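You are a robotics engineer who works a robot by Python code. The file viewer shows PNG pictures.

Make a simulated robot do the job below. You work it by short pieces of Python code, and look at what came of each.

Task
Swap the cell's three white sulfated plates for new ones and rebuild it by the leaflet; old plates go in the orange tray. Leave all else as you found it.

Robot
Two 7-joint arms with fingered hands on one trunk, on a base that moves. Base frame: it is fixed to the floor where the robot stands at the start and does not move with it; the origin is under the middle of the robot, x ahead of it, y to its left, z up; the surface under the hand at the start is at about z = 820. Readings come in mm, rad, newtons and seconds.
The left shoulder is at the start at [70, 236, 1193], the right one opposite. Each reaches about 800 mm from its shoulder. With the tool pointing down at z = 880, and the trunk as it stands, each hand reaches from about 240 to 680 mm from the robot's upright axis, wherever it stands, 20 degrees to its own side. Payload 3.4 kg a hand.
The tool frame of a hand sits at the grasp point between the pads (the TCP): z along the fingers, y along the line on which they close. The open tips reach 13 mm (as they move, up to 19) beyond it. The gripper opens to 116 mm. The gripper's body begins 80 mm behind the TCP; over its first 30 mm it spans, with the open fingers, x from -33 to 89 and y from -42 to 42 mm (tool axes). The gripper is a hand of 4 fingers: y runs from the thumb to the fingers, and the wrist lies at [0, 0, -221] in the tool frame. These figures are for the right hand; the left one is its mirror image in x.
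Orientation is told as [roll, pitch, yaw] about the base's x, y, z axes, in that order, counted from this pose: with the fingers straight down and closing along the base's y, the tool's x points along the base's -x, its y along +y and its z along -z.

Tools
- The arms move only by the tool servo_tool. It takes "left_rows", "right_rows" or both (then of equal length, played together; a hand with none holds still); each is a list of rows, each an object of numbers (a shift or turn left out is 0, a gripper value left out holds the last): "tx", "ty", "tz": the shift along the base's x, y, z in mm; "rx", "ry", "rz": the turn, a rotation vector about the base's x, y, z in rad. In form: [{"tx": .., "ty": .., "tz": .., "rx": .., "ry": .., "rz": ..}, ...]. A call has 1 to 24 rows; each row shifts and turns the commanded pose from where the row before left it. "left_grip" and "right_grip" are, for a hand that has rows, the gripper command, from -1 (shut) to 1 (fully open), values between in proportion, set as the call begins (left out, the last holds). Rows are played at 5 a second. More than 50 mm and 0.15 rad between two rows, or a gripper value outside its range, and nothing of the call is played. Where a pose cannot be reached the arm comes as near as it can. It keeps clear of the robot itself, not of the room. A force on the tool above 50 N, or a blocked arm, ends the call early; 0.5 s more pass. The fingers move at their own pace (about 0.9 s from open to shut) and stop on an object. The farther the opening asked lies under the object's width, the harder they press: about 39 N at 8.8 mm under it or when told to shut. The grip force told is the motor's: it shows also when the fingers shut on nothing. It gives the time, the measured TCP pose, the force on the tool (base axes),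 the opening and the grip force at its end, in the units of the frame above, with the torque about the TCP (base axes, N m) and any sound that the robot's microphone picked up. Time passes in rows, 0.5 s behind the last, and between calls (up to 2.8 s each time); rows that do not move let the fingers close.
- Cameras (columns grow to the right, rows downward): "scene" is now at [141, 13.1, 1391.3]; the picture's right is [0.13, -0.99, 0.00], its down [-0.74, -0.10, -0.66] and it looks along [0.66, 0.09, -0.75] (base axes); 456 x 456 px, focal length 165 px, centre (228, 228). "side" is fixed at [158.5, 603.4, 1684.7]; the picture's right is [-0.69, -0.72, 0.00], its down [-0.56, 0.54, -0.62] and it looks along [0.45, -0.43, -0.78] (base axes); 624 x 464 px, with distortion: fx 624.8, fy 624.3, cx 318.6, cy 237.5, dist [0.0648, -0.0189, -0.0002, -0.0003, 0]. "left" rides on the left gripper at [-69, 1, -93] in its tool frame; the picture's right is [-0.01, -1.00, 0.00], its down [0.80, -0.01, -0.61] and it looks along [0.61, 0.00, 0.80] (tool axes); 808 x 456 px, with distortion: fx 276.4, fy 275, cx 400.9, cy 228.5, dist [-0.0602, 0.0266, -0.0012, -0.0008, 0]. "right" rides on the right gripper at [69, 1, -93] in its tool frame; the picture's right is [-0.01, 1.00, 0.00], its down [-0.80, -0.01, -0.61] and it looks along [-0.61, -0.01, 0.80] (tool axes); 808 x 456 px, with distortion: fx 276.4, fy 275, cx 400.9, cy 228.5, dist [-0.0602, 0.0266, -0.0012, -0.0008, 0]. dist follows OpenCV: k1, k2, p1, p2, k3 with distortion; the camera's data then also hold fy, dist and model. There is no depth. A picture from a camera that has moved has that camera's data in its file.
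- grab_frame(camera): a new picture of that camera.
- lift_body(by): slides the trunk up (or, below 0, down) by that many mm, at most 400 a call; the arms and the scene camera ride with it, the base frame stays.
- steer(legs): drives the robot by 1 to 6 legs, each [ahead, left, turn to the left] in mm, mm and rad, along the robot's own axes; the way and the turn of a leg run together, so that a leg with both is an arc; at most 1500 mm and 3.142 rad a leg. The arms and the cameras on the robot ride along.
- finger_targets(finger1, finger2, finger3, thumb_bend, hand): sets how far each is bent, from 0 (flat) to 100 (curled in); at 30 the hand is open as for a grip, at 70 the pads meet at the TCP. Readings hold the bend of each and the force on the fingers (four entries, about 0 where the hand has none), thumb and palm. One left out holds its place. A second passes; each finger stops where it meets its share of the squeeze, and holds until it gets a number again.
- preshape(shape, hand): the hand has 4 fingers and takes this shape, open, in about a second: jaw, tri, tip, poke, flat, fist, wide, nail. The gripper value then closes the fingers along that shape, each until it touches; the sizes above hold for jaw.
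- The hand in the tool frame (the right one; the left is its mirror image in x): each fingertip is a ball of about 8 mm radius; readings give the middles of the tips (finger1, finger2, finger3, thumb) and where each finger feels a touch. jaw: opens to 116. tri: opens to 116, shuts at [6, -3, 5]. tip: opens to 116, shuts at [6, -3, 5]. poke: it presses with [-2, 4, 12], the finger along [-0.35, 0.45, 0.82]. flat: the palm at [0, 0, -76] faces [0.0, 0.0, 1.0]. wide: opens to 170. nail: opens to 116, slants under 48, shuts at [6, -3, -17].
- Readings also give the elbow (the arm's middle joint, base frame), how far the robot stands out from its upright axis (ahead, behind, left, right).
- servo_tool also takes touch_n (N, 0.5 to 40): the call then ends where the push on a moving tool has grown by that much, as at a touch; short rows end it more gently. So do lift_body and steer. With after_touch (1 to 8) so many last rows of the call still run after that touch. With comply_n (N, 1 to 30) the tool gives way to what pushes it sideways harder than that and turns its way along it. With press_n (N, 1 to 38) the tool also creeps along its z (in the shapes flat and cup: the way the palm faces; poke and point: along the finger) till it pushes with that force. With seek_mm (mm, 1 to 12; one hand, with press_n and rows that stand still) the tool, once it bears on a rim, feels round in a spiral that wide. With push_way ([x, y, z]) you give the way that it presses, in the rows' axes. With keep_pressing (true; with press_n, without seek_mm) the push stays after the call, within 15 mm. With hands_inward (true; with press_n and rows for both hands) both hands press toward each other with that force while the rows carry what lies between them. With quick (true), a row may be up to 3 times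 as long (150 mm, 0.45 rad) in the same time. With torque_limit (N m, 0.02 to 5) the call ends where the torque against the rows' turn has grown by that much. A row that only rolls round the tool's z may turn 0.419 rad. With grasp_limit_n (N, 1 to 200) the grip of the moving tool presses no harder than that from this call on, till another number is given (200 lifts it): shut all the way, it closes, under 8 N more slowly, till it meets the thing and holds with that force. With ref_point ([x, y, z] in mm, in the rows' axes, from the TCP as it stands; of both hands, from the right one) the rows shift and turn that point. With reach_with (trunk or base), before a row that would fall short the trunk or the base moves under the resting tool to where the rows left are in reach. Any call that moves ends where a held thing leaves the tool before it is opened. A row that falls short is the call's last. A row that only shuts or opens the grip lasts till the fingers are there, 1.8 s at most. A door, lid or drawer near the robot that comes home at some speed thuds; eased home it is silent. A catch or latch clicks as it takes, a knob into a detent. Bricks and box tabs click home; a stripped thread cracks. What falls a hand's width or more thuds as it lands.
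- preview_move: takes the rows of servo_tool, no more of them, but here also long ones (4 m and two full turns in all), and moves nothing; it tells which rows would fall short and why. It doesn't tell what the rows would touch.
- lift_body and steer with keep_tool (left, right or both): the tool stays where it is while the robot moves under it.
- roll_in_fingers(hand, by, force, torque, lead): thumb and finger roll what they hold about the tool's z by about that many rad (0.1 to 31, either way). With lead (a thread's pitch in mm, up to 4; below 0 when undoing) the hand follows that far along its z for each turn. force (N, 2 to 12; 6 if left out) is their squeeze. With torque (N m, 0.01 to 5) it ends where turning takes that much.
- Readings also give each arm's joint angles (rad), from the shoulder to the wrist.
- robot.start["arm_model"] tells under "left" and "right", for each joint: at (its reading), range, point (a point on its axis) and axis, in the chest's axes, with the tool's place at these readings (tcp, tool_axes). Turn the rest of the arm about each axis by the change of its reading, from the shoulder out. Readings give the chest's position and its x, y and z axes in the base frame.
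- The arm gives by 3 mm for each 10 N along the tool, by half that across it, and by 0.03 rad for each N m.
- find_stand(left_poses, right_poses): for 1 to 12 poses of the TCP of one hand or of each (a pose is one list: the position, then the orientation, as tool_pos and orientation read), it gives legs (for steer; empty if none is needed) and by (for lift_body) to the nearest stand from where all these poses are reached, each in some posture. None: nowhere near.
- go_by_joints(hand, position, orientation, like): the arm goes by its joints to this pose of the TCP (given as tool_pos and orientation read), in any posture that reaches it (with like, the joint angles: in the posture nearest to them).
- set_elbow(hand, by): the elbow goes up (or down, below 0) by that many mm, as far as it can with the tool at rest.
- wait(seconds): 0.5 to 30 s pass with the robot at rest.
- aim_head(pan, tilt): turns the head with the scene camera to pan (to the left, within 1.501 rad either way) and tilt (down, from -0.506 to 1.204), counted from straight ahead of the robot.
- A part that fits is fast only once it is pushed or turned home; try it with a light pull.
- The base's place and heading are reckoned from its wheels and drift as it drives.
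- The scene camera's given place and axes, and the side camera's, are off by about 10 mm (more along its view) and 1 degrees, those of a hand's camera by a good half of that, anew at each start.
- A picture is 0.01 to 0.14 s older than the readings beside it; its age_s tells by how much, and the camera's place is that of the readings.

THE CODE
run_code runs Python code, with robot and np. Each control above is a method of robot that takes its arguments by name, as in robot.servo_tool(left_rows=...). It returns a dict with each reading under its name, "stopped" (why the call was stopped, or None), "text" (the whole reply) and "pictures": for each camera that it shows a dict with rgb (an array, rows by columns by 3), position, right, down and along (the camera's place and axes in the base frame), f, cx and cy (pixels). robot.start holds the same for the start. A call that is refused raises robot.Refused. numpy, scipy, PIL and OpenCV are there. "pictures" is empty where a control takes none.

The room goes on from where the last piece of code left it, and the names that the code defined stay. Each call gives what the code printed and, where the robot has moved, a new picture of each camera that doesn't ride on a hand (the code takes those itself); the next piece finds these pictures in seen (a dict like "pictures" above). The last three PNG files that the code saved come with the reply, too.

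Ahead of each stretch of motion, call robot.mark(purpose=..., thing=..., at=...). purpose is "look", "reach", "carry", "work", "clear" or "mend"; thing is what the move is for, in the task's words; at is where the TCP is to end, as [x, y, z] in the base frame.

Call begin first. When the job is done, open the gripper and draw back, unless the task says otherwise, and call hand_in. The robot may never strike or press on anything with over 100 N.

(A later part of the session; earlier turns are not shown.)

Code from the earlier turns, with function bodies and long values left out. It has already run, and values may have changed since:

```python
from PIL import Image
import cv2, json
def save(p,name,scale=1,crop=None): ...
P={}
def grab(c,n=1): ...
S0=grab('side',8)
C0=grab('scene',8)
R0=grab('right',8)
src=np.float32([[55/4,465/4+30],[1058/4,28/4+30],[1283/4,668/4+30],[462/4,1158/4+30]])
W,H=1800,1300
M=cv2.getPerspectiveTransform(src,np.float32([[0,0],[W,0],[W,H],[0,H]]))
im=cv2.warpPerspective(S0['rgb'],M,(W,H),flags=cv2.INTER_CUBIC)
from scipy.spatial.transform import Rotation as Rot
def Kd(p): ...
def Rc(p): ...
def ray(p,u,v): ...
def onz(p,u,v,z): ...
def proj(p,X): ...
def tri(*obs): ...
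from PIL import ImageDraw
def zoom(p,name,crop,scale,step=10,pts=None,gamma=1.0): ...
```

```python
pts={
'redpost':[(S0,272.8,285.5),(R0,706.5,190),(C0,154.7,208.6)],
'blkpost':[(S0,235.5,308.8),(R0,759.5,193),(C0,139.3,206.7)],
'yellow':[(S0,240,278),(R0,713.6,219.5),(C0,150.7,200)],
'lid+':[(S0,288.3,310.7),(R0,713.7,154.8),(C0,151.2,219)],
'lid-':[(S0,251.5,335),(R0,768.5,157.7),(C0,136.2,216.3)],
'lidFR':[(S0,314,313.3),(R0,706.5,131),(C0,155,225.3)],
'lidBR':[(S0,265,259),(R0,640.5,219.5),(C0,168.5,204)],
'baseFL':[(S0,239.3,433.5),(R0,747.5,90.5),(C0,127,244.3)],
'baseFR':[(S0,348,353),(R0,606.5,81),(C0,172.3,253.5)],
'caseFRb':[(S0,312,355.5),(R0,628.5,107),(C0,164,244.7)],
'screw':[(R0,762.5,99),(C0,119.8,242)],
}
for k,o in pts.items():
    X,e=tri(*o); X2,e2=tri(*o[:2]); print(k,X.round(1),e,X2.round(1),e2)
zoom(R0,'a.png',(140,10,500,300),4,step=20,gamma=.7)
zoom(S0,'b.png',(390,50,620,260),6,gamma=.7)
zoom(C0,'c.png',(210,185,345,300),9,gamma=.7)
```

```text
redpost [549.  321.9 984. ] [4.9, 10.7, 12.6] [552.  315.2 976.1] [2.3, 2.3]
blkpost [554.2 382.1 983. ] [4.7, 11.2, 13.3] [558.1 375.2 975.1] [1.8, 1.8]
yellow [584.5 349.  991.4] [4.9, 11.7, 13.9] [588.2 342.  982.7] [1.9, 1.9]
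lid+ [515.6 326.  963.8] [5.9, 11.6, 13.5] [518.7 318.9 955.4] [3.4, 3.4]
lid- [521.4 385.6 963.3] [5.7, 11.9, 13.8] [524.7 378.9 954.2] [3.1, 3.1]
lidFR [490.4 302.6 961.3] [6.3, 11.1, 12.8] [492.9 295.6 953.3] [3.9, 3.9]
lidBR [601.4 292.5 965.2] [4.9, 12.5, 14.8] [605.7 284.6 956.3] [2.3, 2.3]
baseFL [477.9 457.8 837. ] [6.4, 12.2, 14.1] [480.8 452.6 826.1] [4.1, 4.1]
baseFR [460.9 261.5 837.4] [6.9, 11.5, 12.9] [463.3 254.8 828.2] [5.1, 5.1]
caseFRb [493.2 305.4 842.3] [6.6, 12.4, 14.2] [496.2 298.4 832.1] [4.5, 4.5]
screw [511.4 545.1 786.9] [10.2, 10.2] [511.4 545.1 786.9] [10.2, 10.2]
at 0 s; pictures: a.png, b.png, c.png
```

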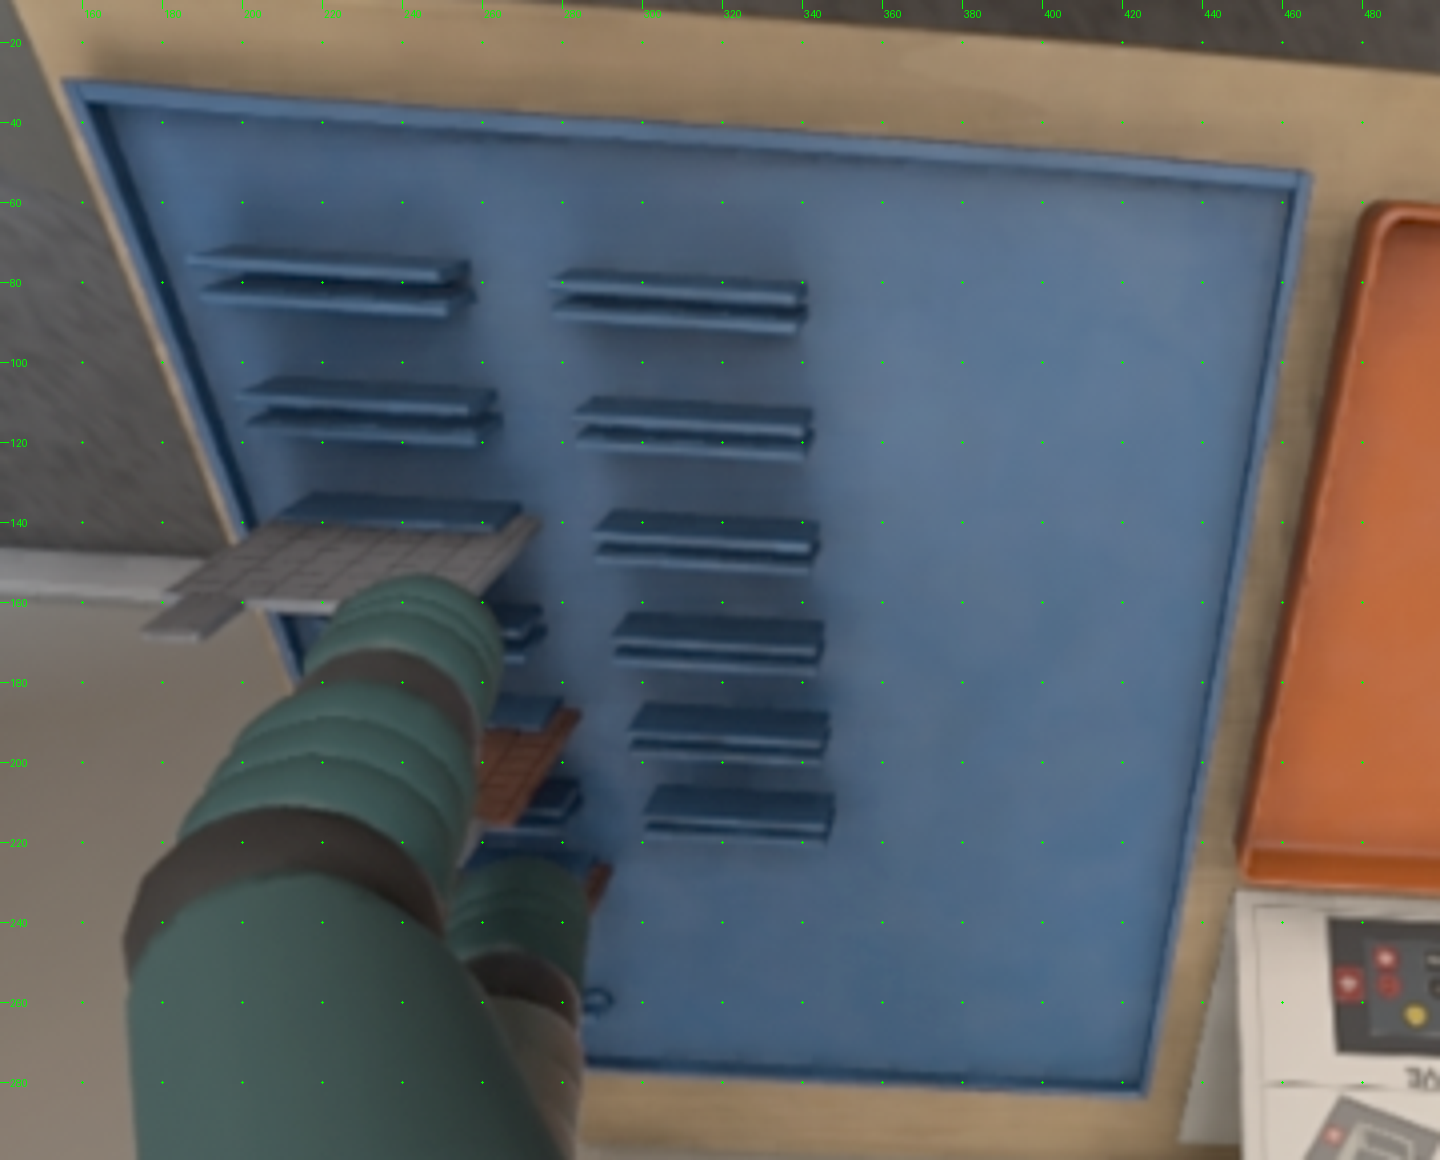

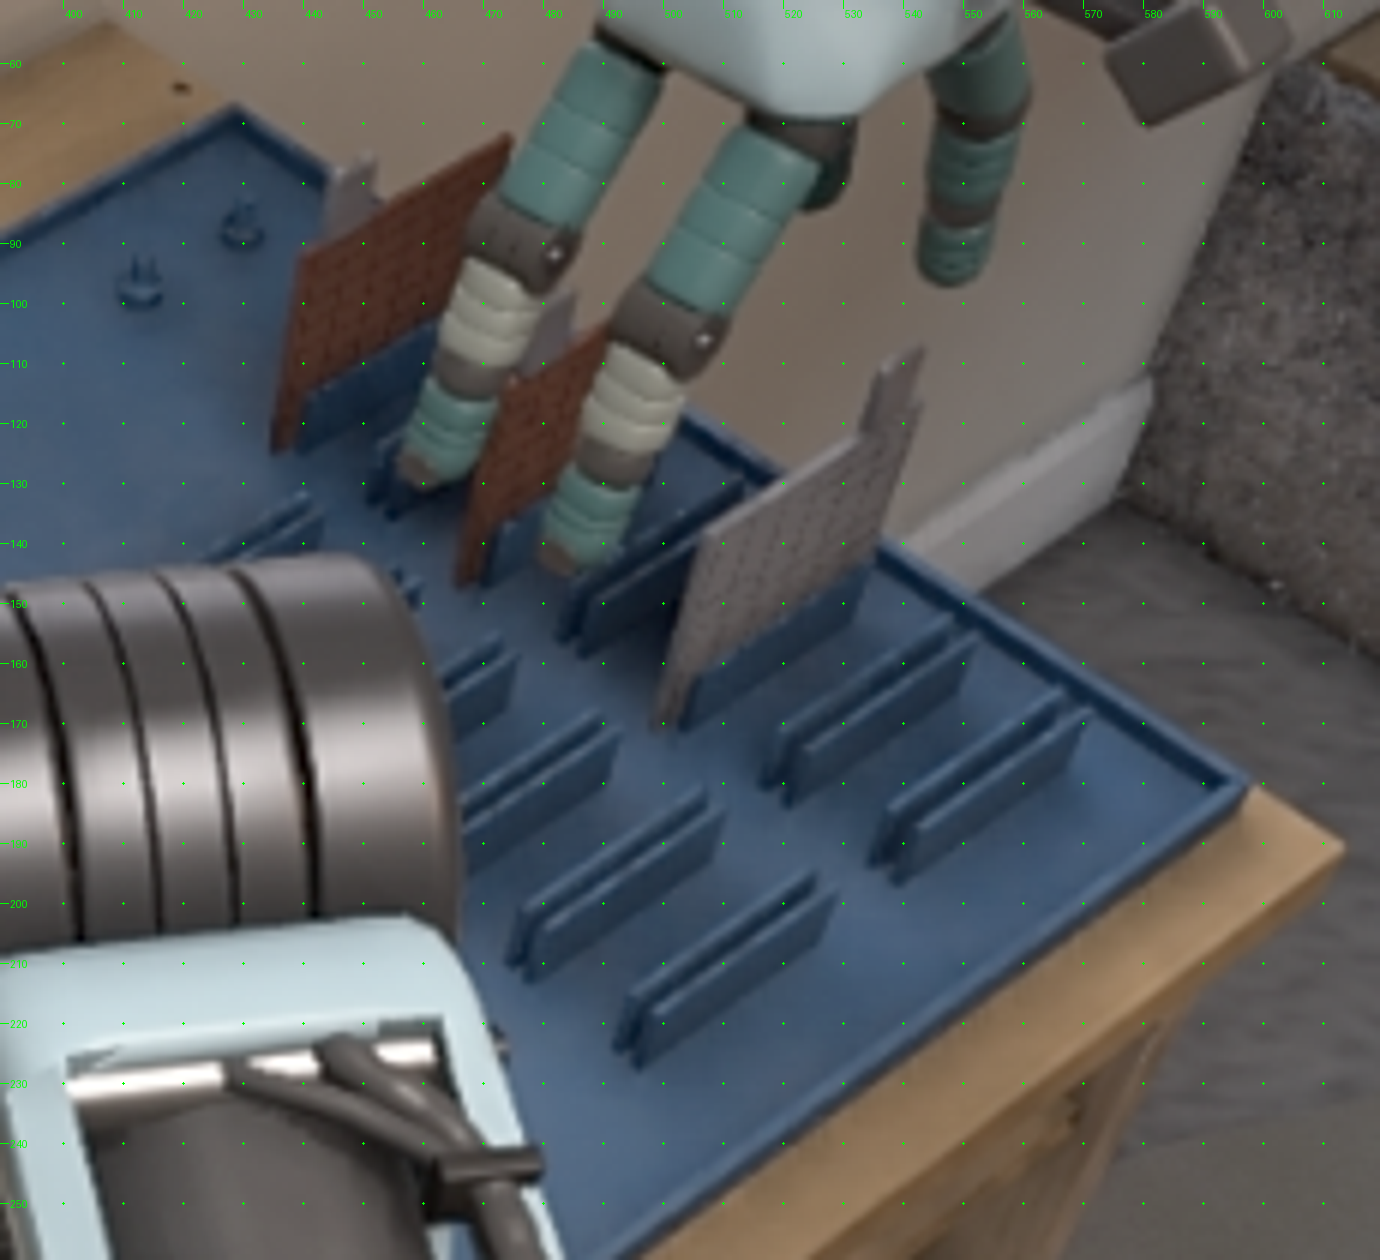

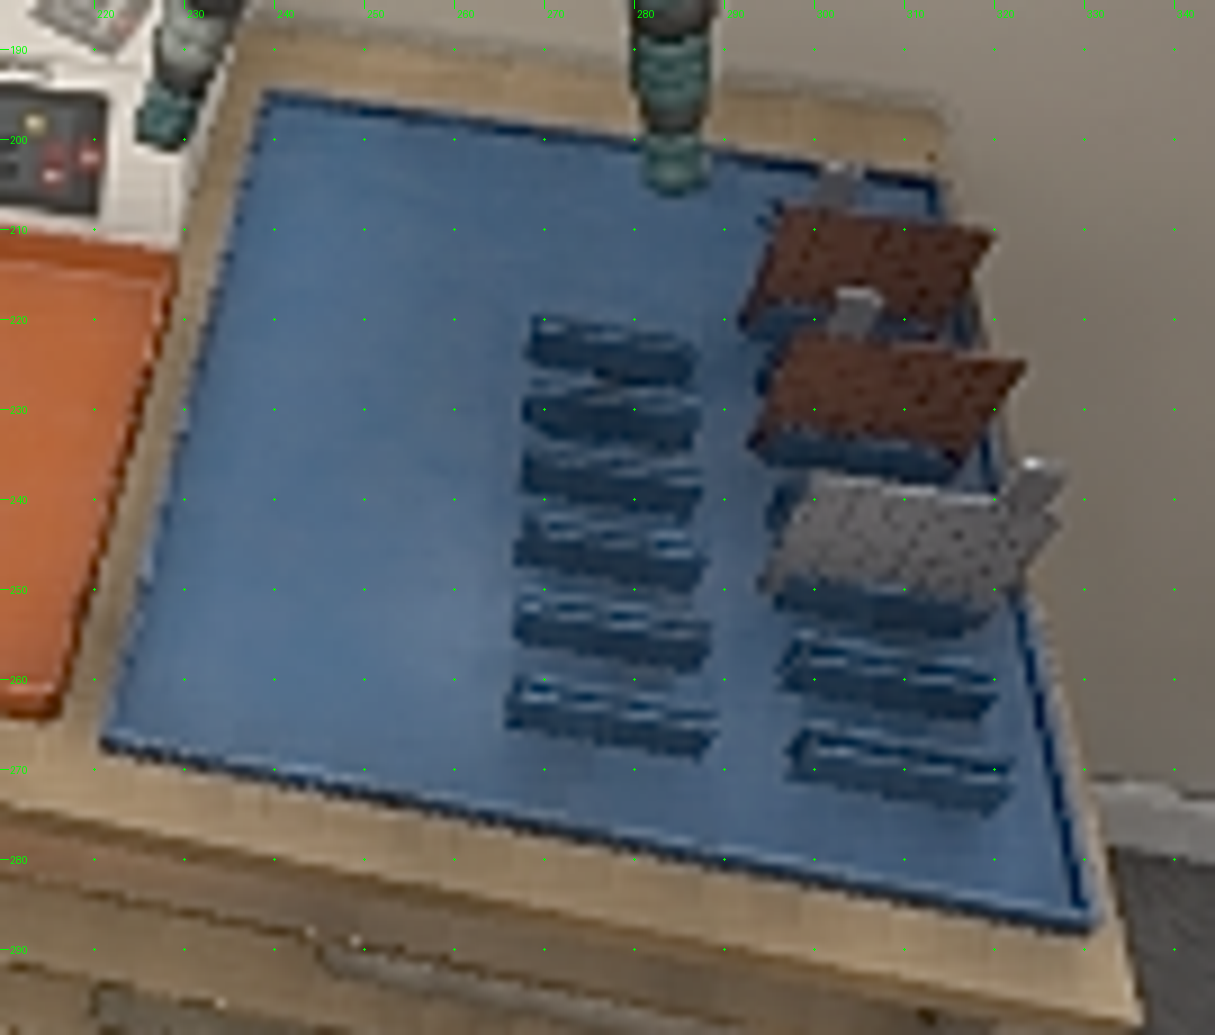

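```python
pts2={
'trayFR':[(S0,597.5,179),(R0,155,29.5),(C0,331.5,286)],
'trayFL':[(R0,467,52.5),(C0,220.5,266)],
'trayBL':[(R0,426,283),(C0,238.7,194.5)],
'trayBR':[(S0,428.7,66.5),(C0,314,204)],
'greylugR':[(S0,543,107.3),(R0,175,167.5),(C0,327.7,236)],
'greylugL':[(S0,536,111.3),(R0,190,168.5),(C0,323.3,235.7)],
'greyBL':[(S0,499.5,171),(R0,274.5,140),(C0,293.7,250)],
'b1BL':[(S0,467,147),(R0,284.5,187.5),(C0,292.3,234)],
'b1TL':[(S0,474.5,112.5),(R0,267,215),(C0,297,221.5)],
'b2BL':[(S0,436.3,124.7),(R0,292.5,226.5),(C0,291.5,220)],
'peg1':[(S0,412.7,98),(R0,288.5,259.5)],
'tableFR':[(S0,613.5,190.5),(C0,336,296)],
}
for k,o in pts2.items():
    X,e=tri(*o); X2,e2=tri(*o[:2]); print(k,X.round(1),e,X2.round(1),e2)
for nm,uv in {'trayFR':(155,29.5),'trayFL':(467,52.5),'trayBL':(426,283),'oFR':(483,60),'oFL':(602,72),'oBR':(449,231),'edge1':(300,8),'edge2':(500,27),'edge3':(680,42)}.items():
    print(nm,onz(R0,*uv,828).round(1))
```

```text
trayFR [ 396.4 -301.   859.4] [14.4, 11.2, 4.7] [ 399.3 -331.3  828.7] [11.3, 11.3]
trayFL [438.   71.9 825.1] [8.8, 8.8] [438.   71.9 825.1] [8.8, 8.8]
trayBL [888.1  40.9 819. ] [11.0, 11.0] [888.1  40.9 819. ] [11.0, 11.0]
trayBR [ 784.3 -310.7  887.9] [2.7, 2.7] [ 784.3 -310.7  887.9] [2.7, 2.7]
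greylugR [ 515.2 -263.8  973.6] [8.0, 9.3, 1.5] [ 501.1 -230.5 1005.3] [7.9, 7.9]
greylugL [ 519.5 -253.   968.3] [7.4, 9.0, 1.8] [ 506.2 -222.6  998.2] [7.3, 7.3]
greyBL [ 522.9 -192.5  867.2] [8.6, 10.0, 3.7] [ 526.3 -199.3  860.4] [9.0, 9.0]
b1BL [ 594.  -192.2  877.3] [5.0, 7.1, 3.0] [ 596.4 -195.8  874.7] [5.9, 5.9]
b1TL [ 589.6 -185.7  959.1] [2.1, 4.9, 6.1] [ 588.9 -183.9  965.1] [2.1, 2.1]
b2BL [ 668.1 -196.3  881. ] [2.6, 4.0, 1.9] [ 671.9 -201.2  875.9] [2.9, 2.9]
peg1 [ 756.7 -232.6  869.8] [0.2, 0.2] [ 756.7 -232.6  869.8] [0.2, 0.2]
tableFR [ 350.  -283.9  882.2] [6.5, 6.5] [ 350.  -283.9  882.2] [6.5, 6.5]
trayFR [ 407.7 -322.4  828. ]
trayFL [436.   62.5 828. ]
trayBL [869.7  29.6 828. ]
oFR [444.4  84.2 828. ]
oFL [457.6 245.8 828. ]
oBR [724.4  66.  828. ]
edge1 [ 388.8 -139.9  828. ]
edge2 [409.1  99.4 828. ]
edge3 [426.4 328.5 828. ]
at 0 s; pictures: none, as the robot has not moved
```

```python
L0=grab('left',4)
for nm,uv in {'door1':(220,115),'door2':(293,350),'wallfoot':(215,90),'baseFL':(435,100),'baseF':(495,87),'baseFR':(555,100),'leg':(345,8)}.items():
    print(nm,onz(L0,*uv,0).round(0),onz(L0,*uv,200).round(0))
for nm,uv in {'legL':(163,310),'legR':(281,332),'baseF':(228,353),'baseL':(187,365),'baseR':(268,368),'lbenchleg':(103,291),'wallL':(60,360),'wallL2':(100,300)}.items():
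    print(nm,onz(C0,*uv,0).round(0),onz(C0,*uv,200).round(0))
zoom(C0,'a.png',(0,0,456,456),3,step=20,gamma=.6)
poses=[[555,375,980,0,0,1.49],[550,315,980,0,0,1.49],[555,375,980,0,0,0],[690,-215,960,0,0,-1.66],[690,-215,1060,0,0,-1.66],[520,-250,950,0,0,-1.66],[580,160,860,0,0,0],[790,-230,850,0,0,0]]
for ps in (poses[:-1],poses):
    try:
        r=robot.find_stand(right_poses=ps); print(r['text'])
    except Exception as e: print(e)
```

```text
door1 [ 102. 1106.    0.] [155. 979. 200.]
door2 [-1833.  1241.     0.] [-1462.  1092.   200.]
wallfoot [ 200. 1089.    0.] [237. 965. 200.]
baseFL [163. 192.   0.] [205. 215. 200.]
baseF [217. -47.   0.] [250.  16. 200.]
baseFR [ 173. -308.    0.] [ 214. -202.  200.]
leg [464. 529.   0.] [457. 497. 200.]
legL [443. 563.   0.] [399. 484. 200.]
legR [ 412. -339.    0.] [ 373. -288.  200.]
baseF [242.  25.   0.] [228.  23. 200.]
baseL [146. 281.   0.] [145. 242. 200.]
baseR [ 199. -240.    0.] [ 191. -204.  200.]
lbenchleg [ 519. 1120.    0.] [464. 961. 200.]
wallL [  62. 1118.    0.] [ 73. 959. 200.]
wallL2 [ 448. 1099.    0.] [404. 943. 200.]
legs: [[150.0, 150.0, 0.0], [0.0, 0.0, 0.524]]
by: 0.0
legs: [[150.0, 150.0, 0.0], [0.0, 0.0, 0.524]]
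by: 0.0
at 0 s; pictures: scene, side, a.png
```

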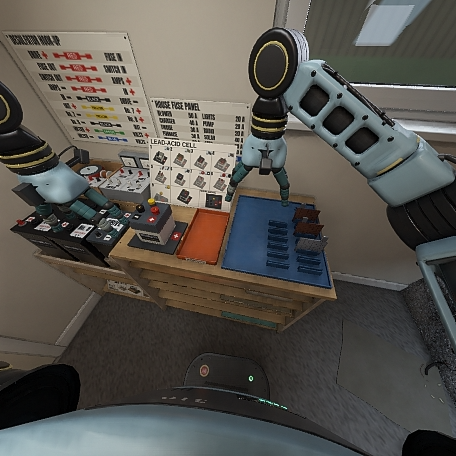

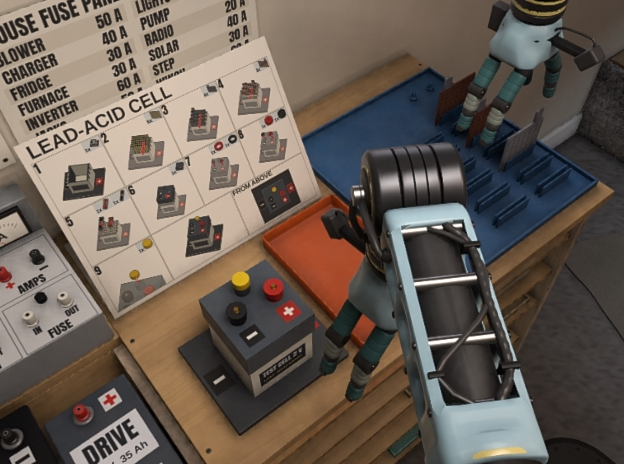

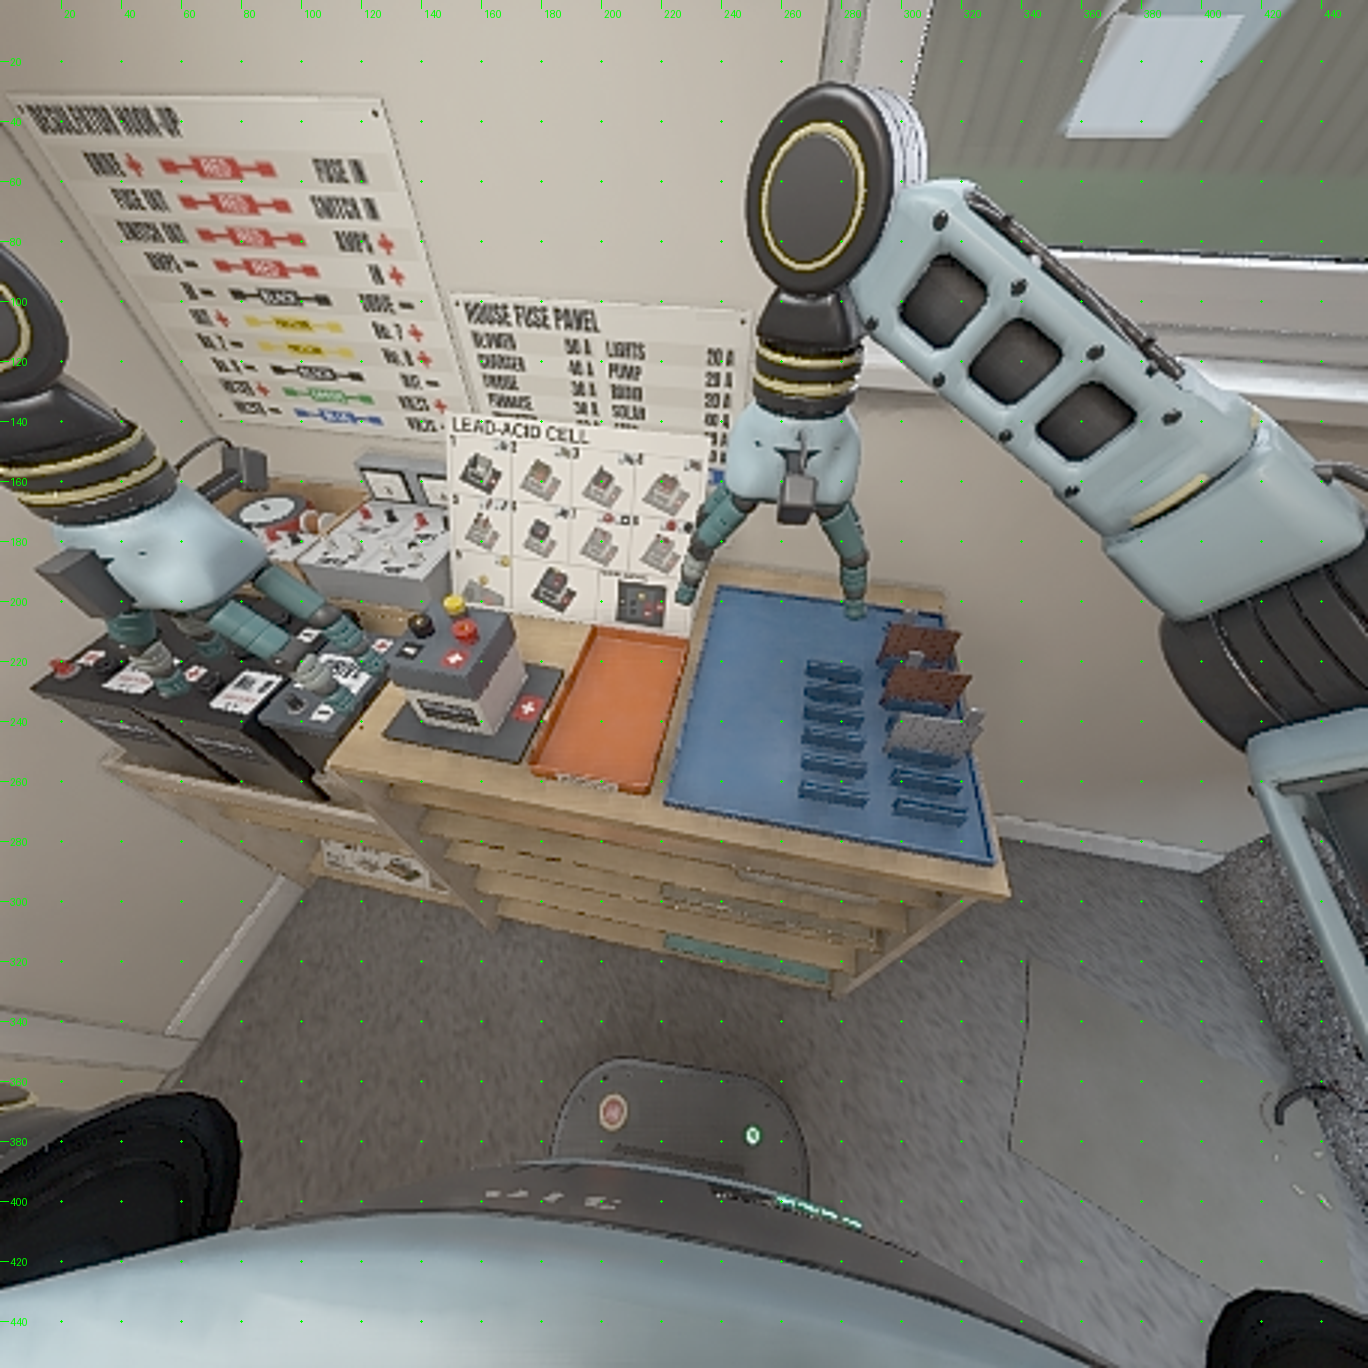

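```python
R_DOWN=np.diag([-1.,1,-1])
def Rt(o): return Rot.from_euler('xyz',o).as_matrix()@R_DOWN
def Rz(a): return Rot.from_euler('z',a).as_matrix()
def row(d,rv=(0,0,0)): return dict(tx=float(d[0]),ty=float(d[1]),tz=float(d[2]),rx=float(rv[0]),ry=float(rv[1]),rz=float(rv[2]))
st=robot.start
def test_stand(bx,by,h,seq):
    p=np.array(st['right_tool_pos']);yaw=0;rows=[]
    for x,y,z,yw in seq:
        q=Rz(-h)@np.array([x-bx,y-by,z]); yy=yw-h
        rows.append(row(q-p,(0,0,yy-yaw)));p=q;yaw=yy
    print(robot.preview_move(right_rows=rows)['text'])
seq=[(552,316,1000,-.085),(558,378,980,-.085),(600,0,1050,-.085),(600,0,840,-.085),(600,0,1050,0),(600,378,1060,1.49),(600,378,920,1.49),(600,378,1060,1.49),(600,160,900,0),(700,-215,1060,-1.66),(700,-215,940,-1.66),(700,-215,1080,-1.66),(520,-260,1060,-1.66),(520,-260,930,-1.66),(520,-260,1080,-1.66),(550,50,1080,0),(520,378,1080,1.49)]
test_stand(88,210,.262,seq)
```

```text
every row is in reach
right fingertips at the last pose, as now bent (base frame): [[391.0, 53.0, 1076.0], [404.0, 89.0, 1076.0], [528.0, 45.0, 1076.0], [515.0, 9.0, 1076.0]]
at 0 s; pictures: scene, side
```

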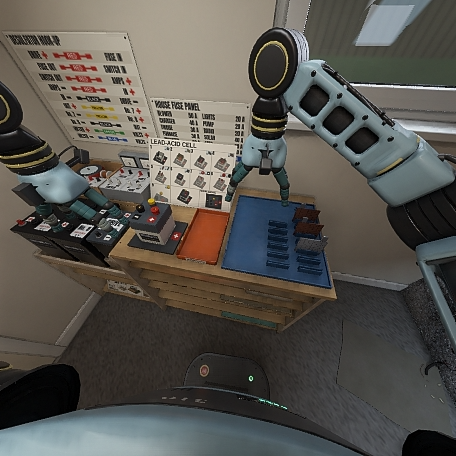

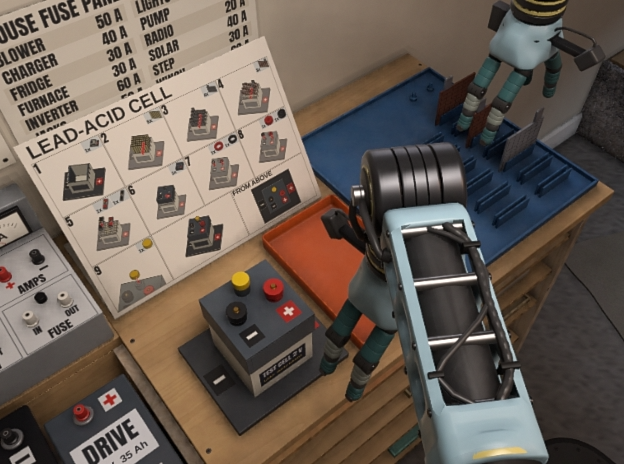

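```python
def show(r,keys=('stopped','clock','right_tool_pos','right_orientation','right_wrist_force','right_torque','right_gripper_width','right_grip_force')):
    print({k.replace('right_',''):(np.round(r[k],3).tolist() if k in r and r[k] is not None and not isinstance(r[k],str) else r.get(k)) for k in keys})
robot.mark(purpose='reach',thing='red nut of the cell',at=[551,313,1144])
r=robot.steer(legs=[[115,197,0.262]])
print(r['text'])
last=r
S1=grab('side',6);C1=grab('scene',6);R1=grab('right',6)
save(R1,'a.png',2)
```

```text
clock: 2.5
left_tool_pos: [342.5, 621.4, 1121.3]
left_orientation: [-0.001, 0.002, 0.254]
left_wrist_force: [0.0, 0.2, -0.3]
left_torque: [-0.03, -0.01, 0.0]
left_gripper_width: 116.1
left_grip_force: 0.0
left_shape: jaw
left_bend: [30.0, 30.0, 30.0, 30.0]
left_finger forces: [0.0, 0.1, 0.0, 0.0, 0.0, 0.0]
left_fingertips: [[-19.2, 65.8, 4.8], [19.1, 66.3, 5.2], [19.5, -66.2, 4.8], [-19.1, -66.5, 5.0]]
left_joint angles: [0.086, 1.953, 0.271, 2.129, 2.084, -1.655, 2.187]
left_elbow: [48.6, 705.9, 1306.6]
right_tool_pos: [550.6, 309.2, 1144.7]
right_orientation: [-0.001, 0.003, 0.253]
right_wrist_force: [0.0, -0.5, 0.0]
right_torque: [0.03, 0.0, 0.0]
right_gripper_width: 116.0
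right_grip_force: 0.0
right_shape: jaw
right_bend: [30.0, 30.0, 30.0, 30.0]
right_finger forces: [0.0, 0.1, 0.1, 0.0, 0.1, 0.0]
right_fingertips: [[19.3, 66.1, 5.5], [-19.0, 67.5, 4.8], [-19.4, -66.5, 5.2], [18.9, -66.7, 4.3]]
right_joint angles: [1.688, 0.201, -1.166, 1.351, 1.595, -2.012, -0.391]
right_elbow: [484.6, 38.9, 1237.7]
trunk travel left (down, up): [-700.0, 240.0]
robot x, y, heading: [85.7, 208.6, 0.255]
stands out: [520.0, 263.0, 563.0, 337.0]
chest position: [88.9, 211.8, 1193.6]
chest axes: [[0.9679, 0.2513, -0.0021], [-0.2513, 0.9679, -0.0005], [0.0019, 0.001, 1.0]]
head pan, tilt: [0.129, 0.846]
at 2 s; pictures: scene, side, a.png
```

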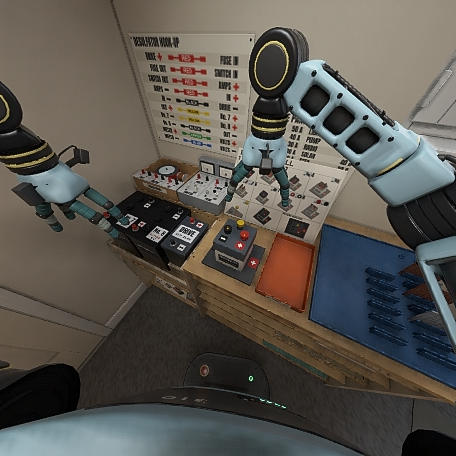

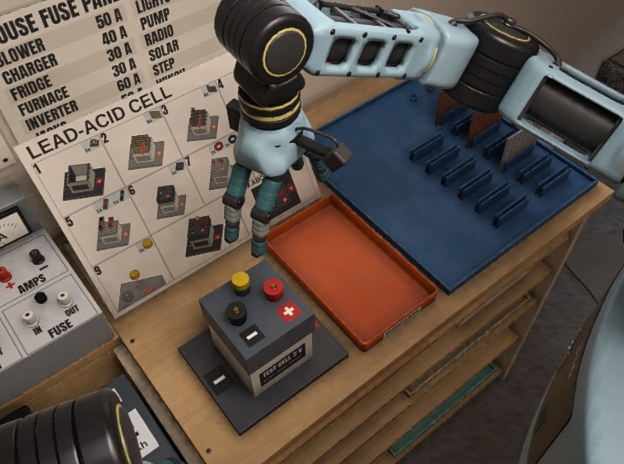

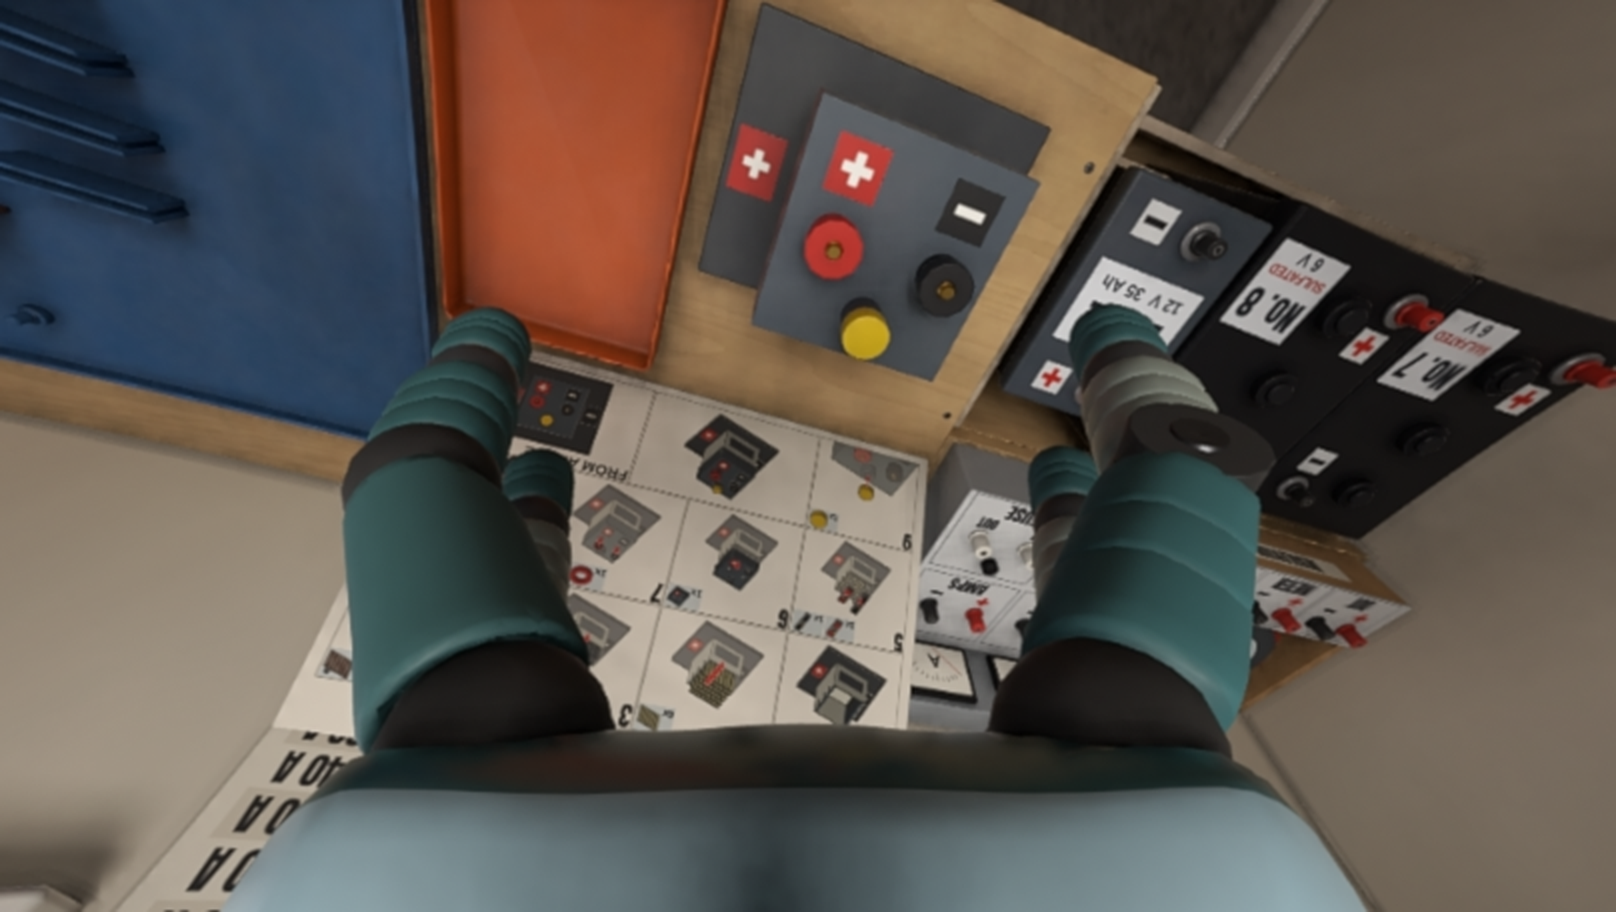

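```python
st1=last
zoom(R1,'a.png',(340,0,600,220),6,gamma=.8)
zoom(S1,'b.png',(110,130,460,464),4,step=20,gamma=.8)
zoom(C1,'c.png',(185,150,330,320),8,gamma=.8)
```

```text
at 2 s; pictures: a.png, b.png, c.png
```

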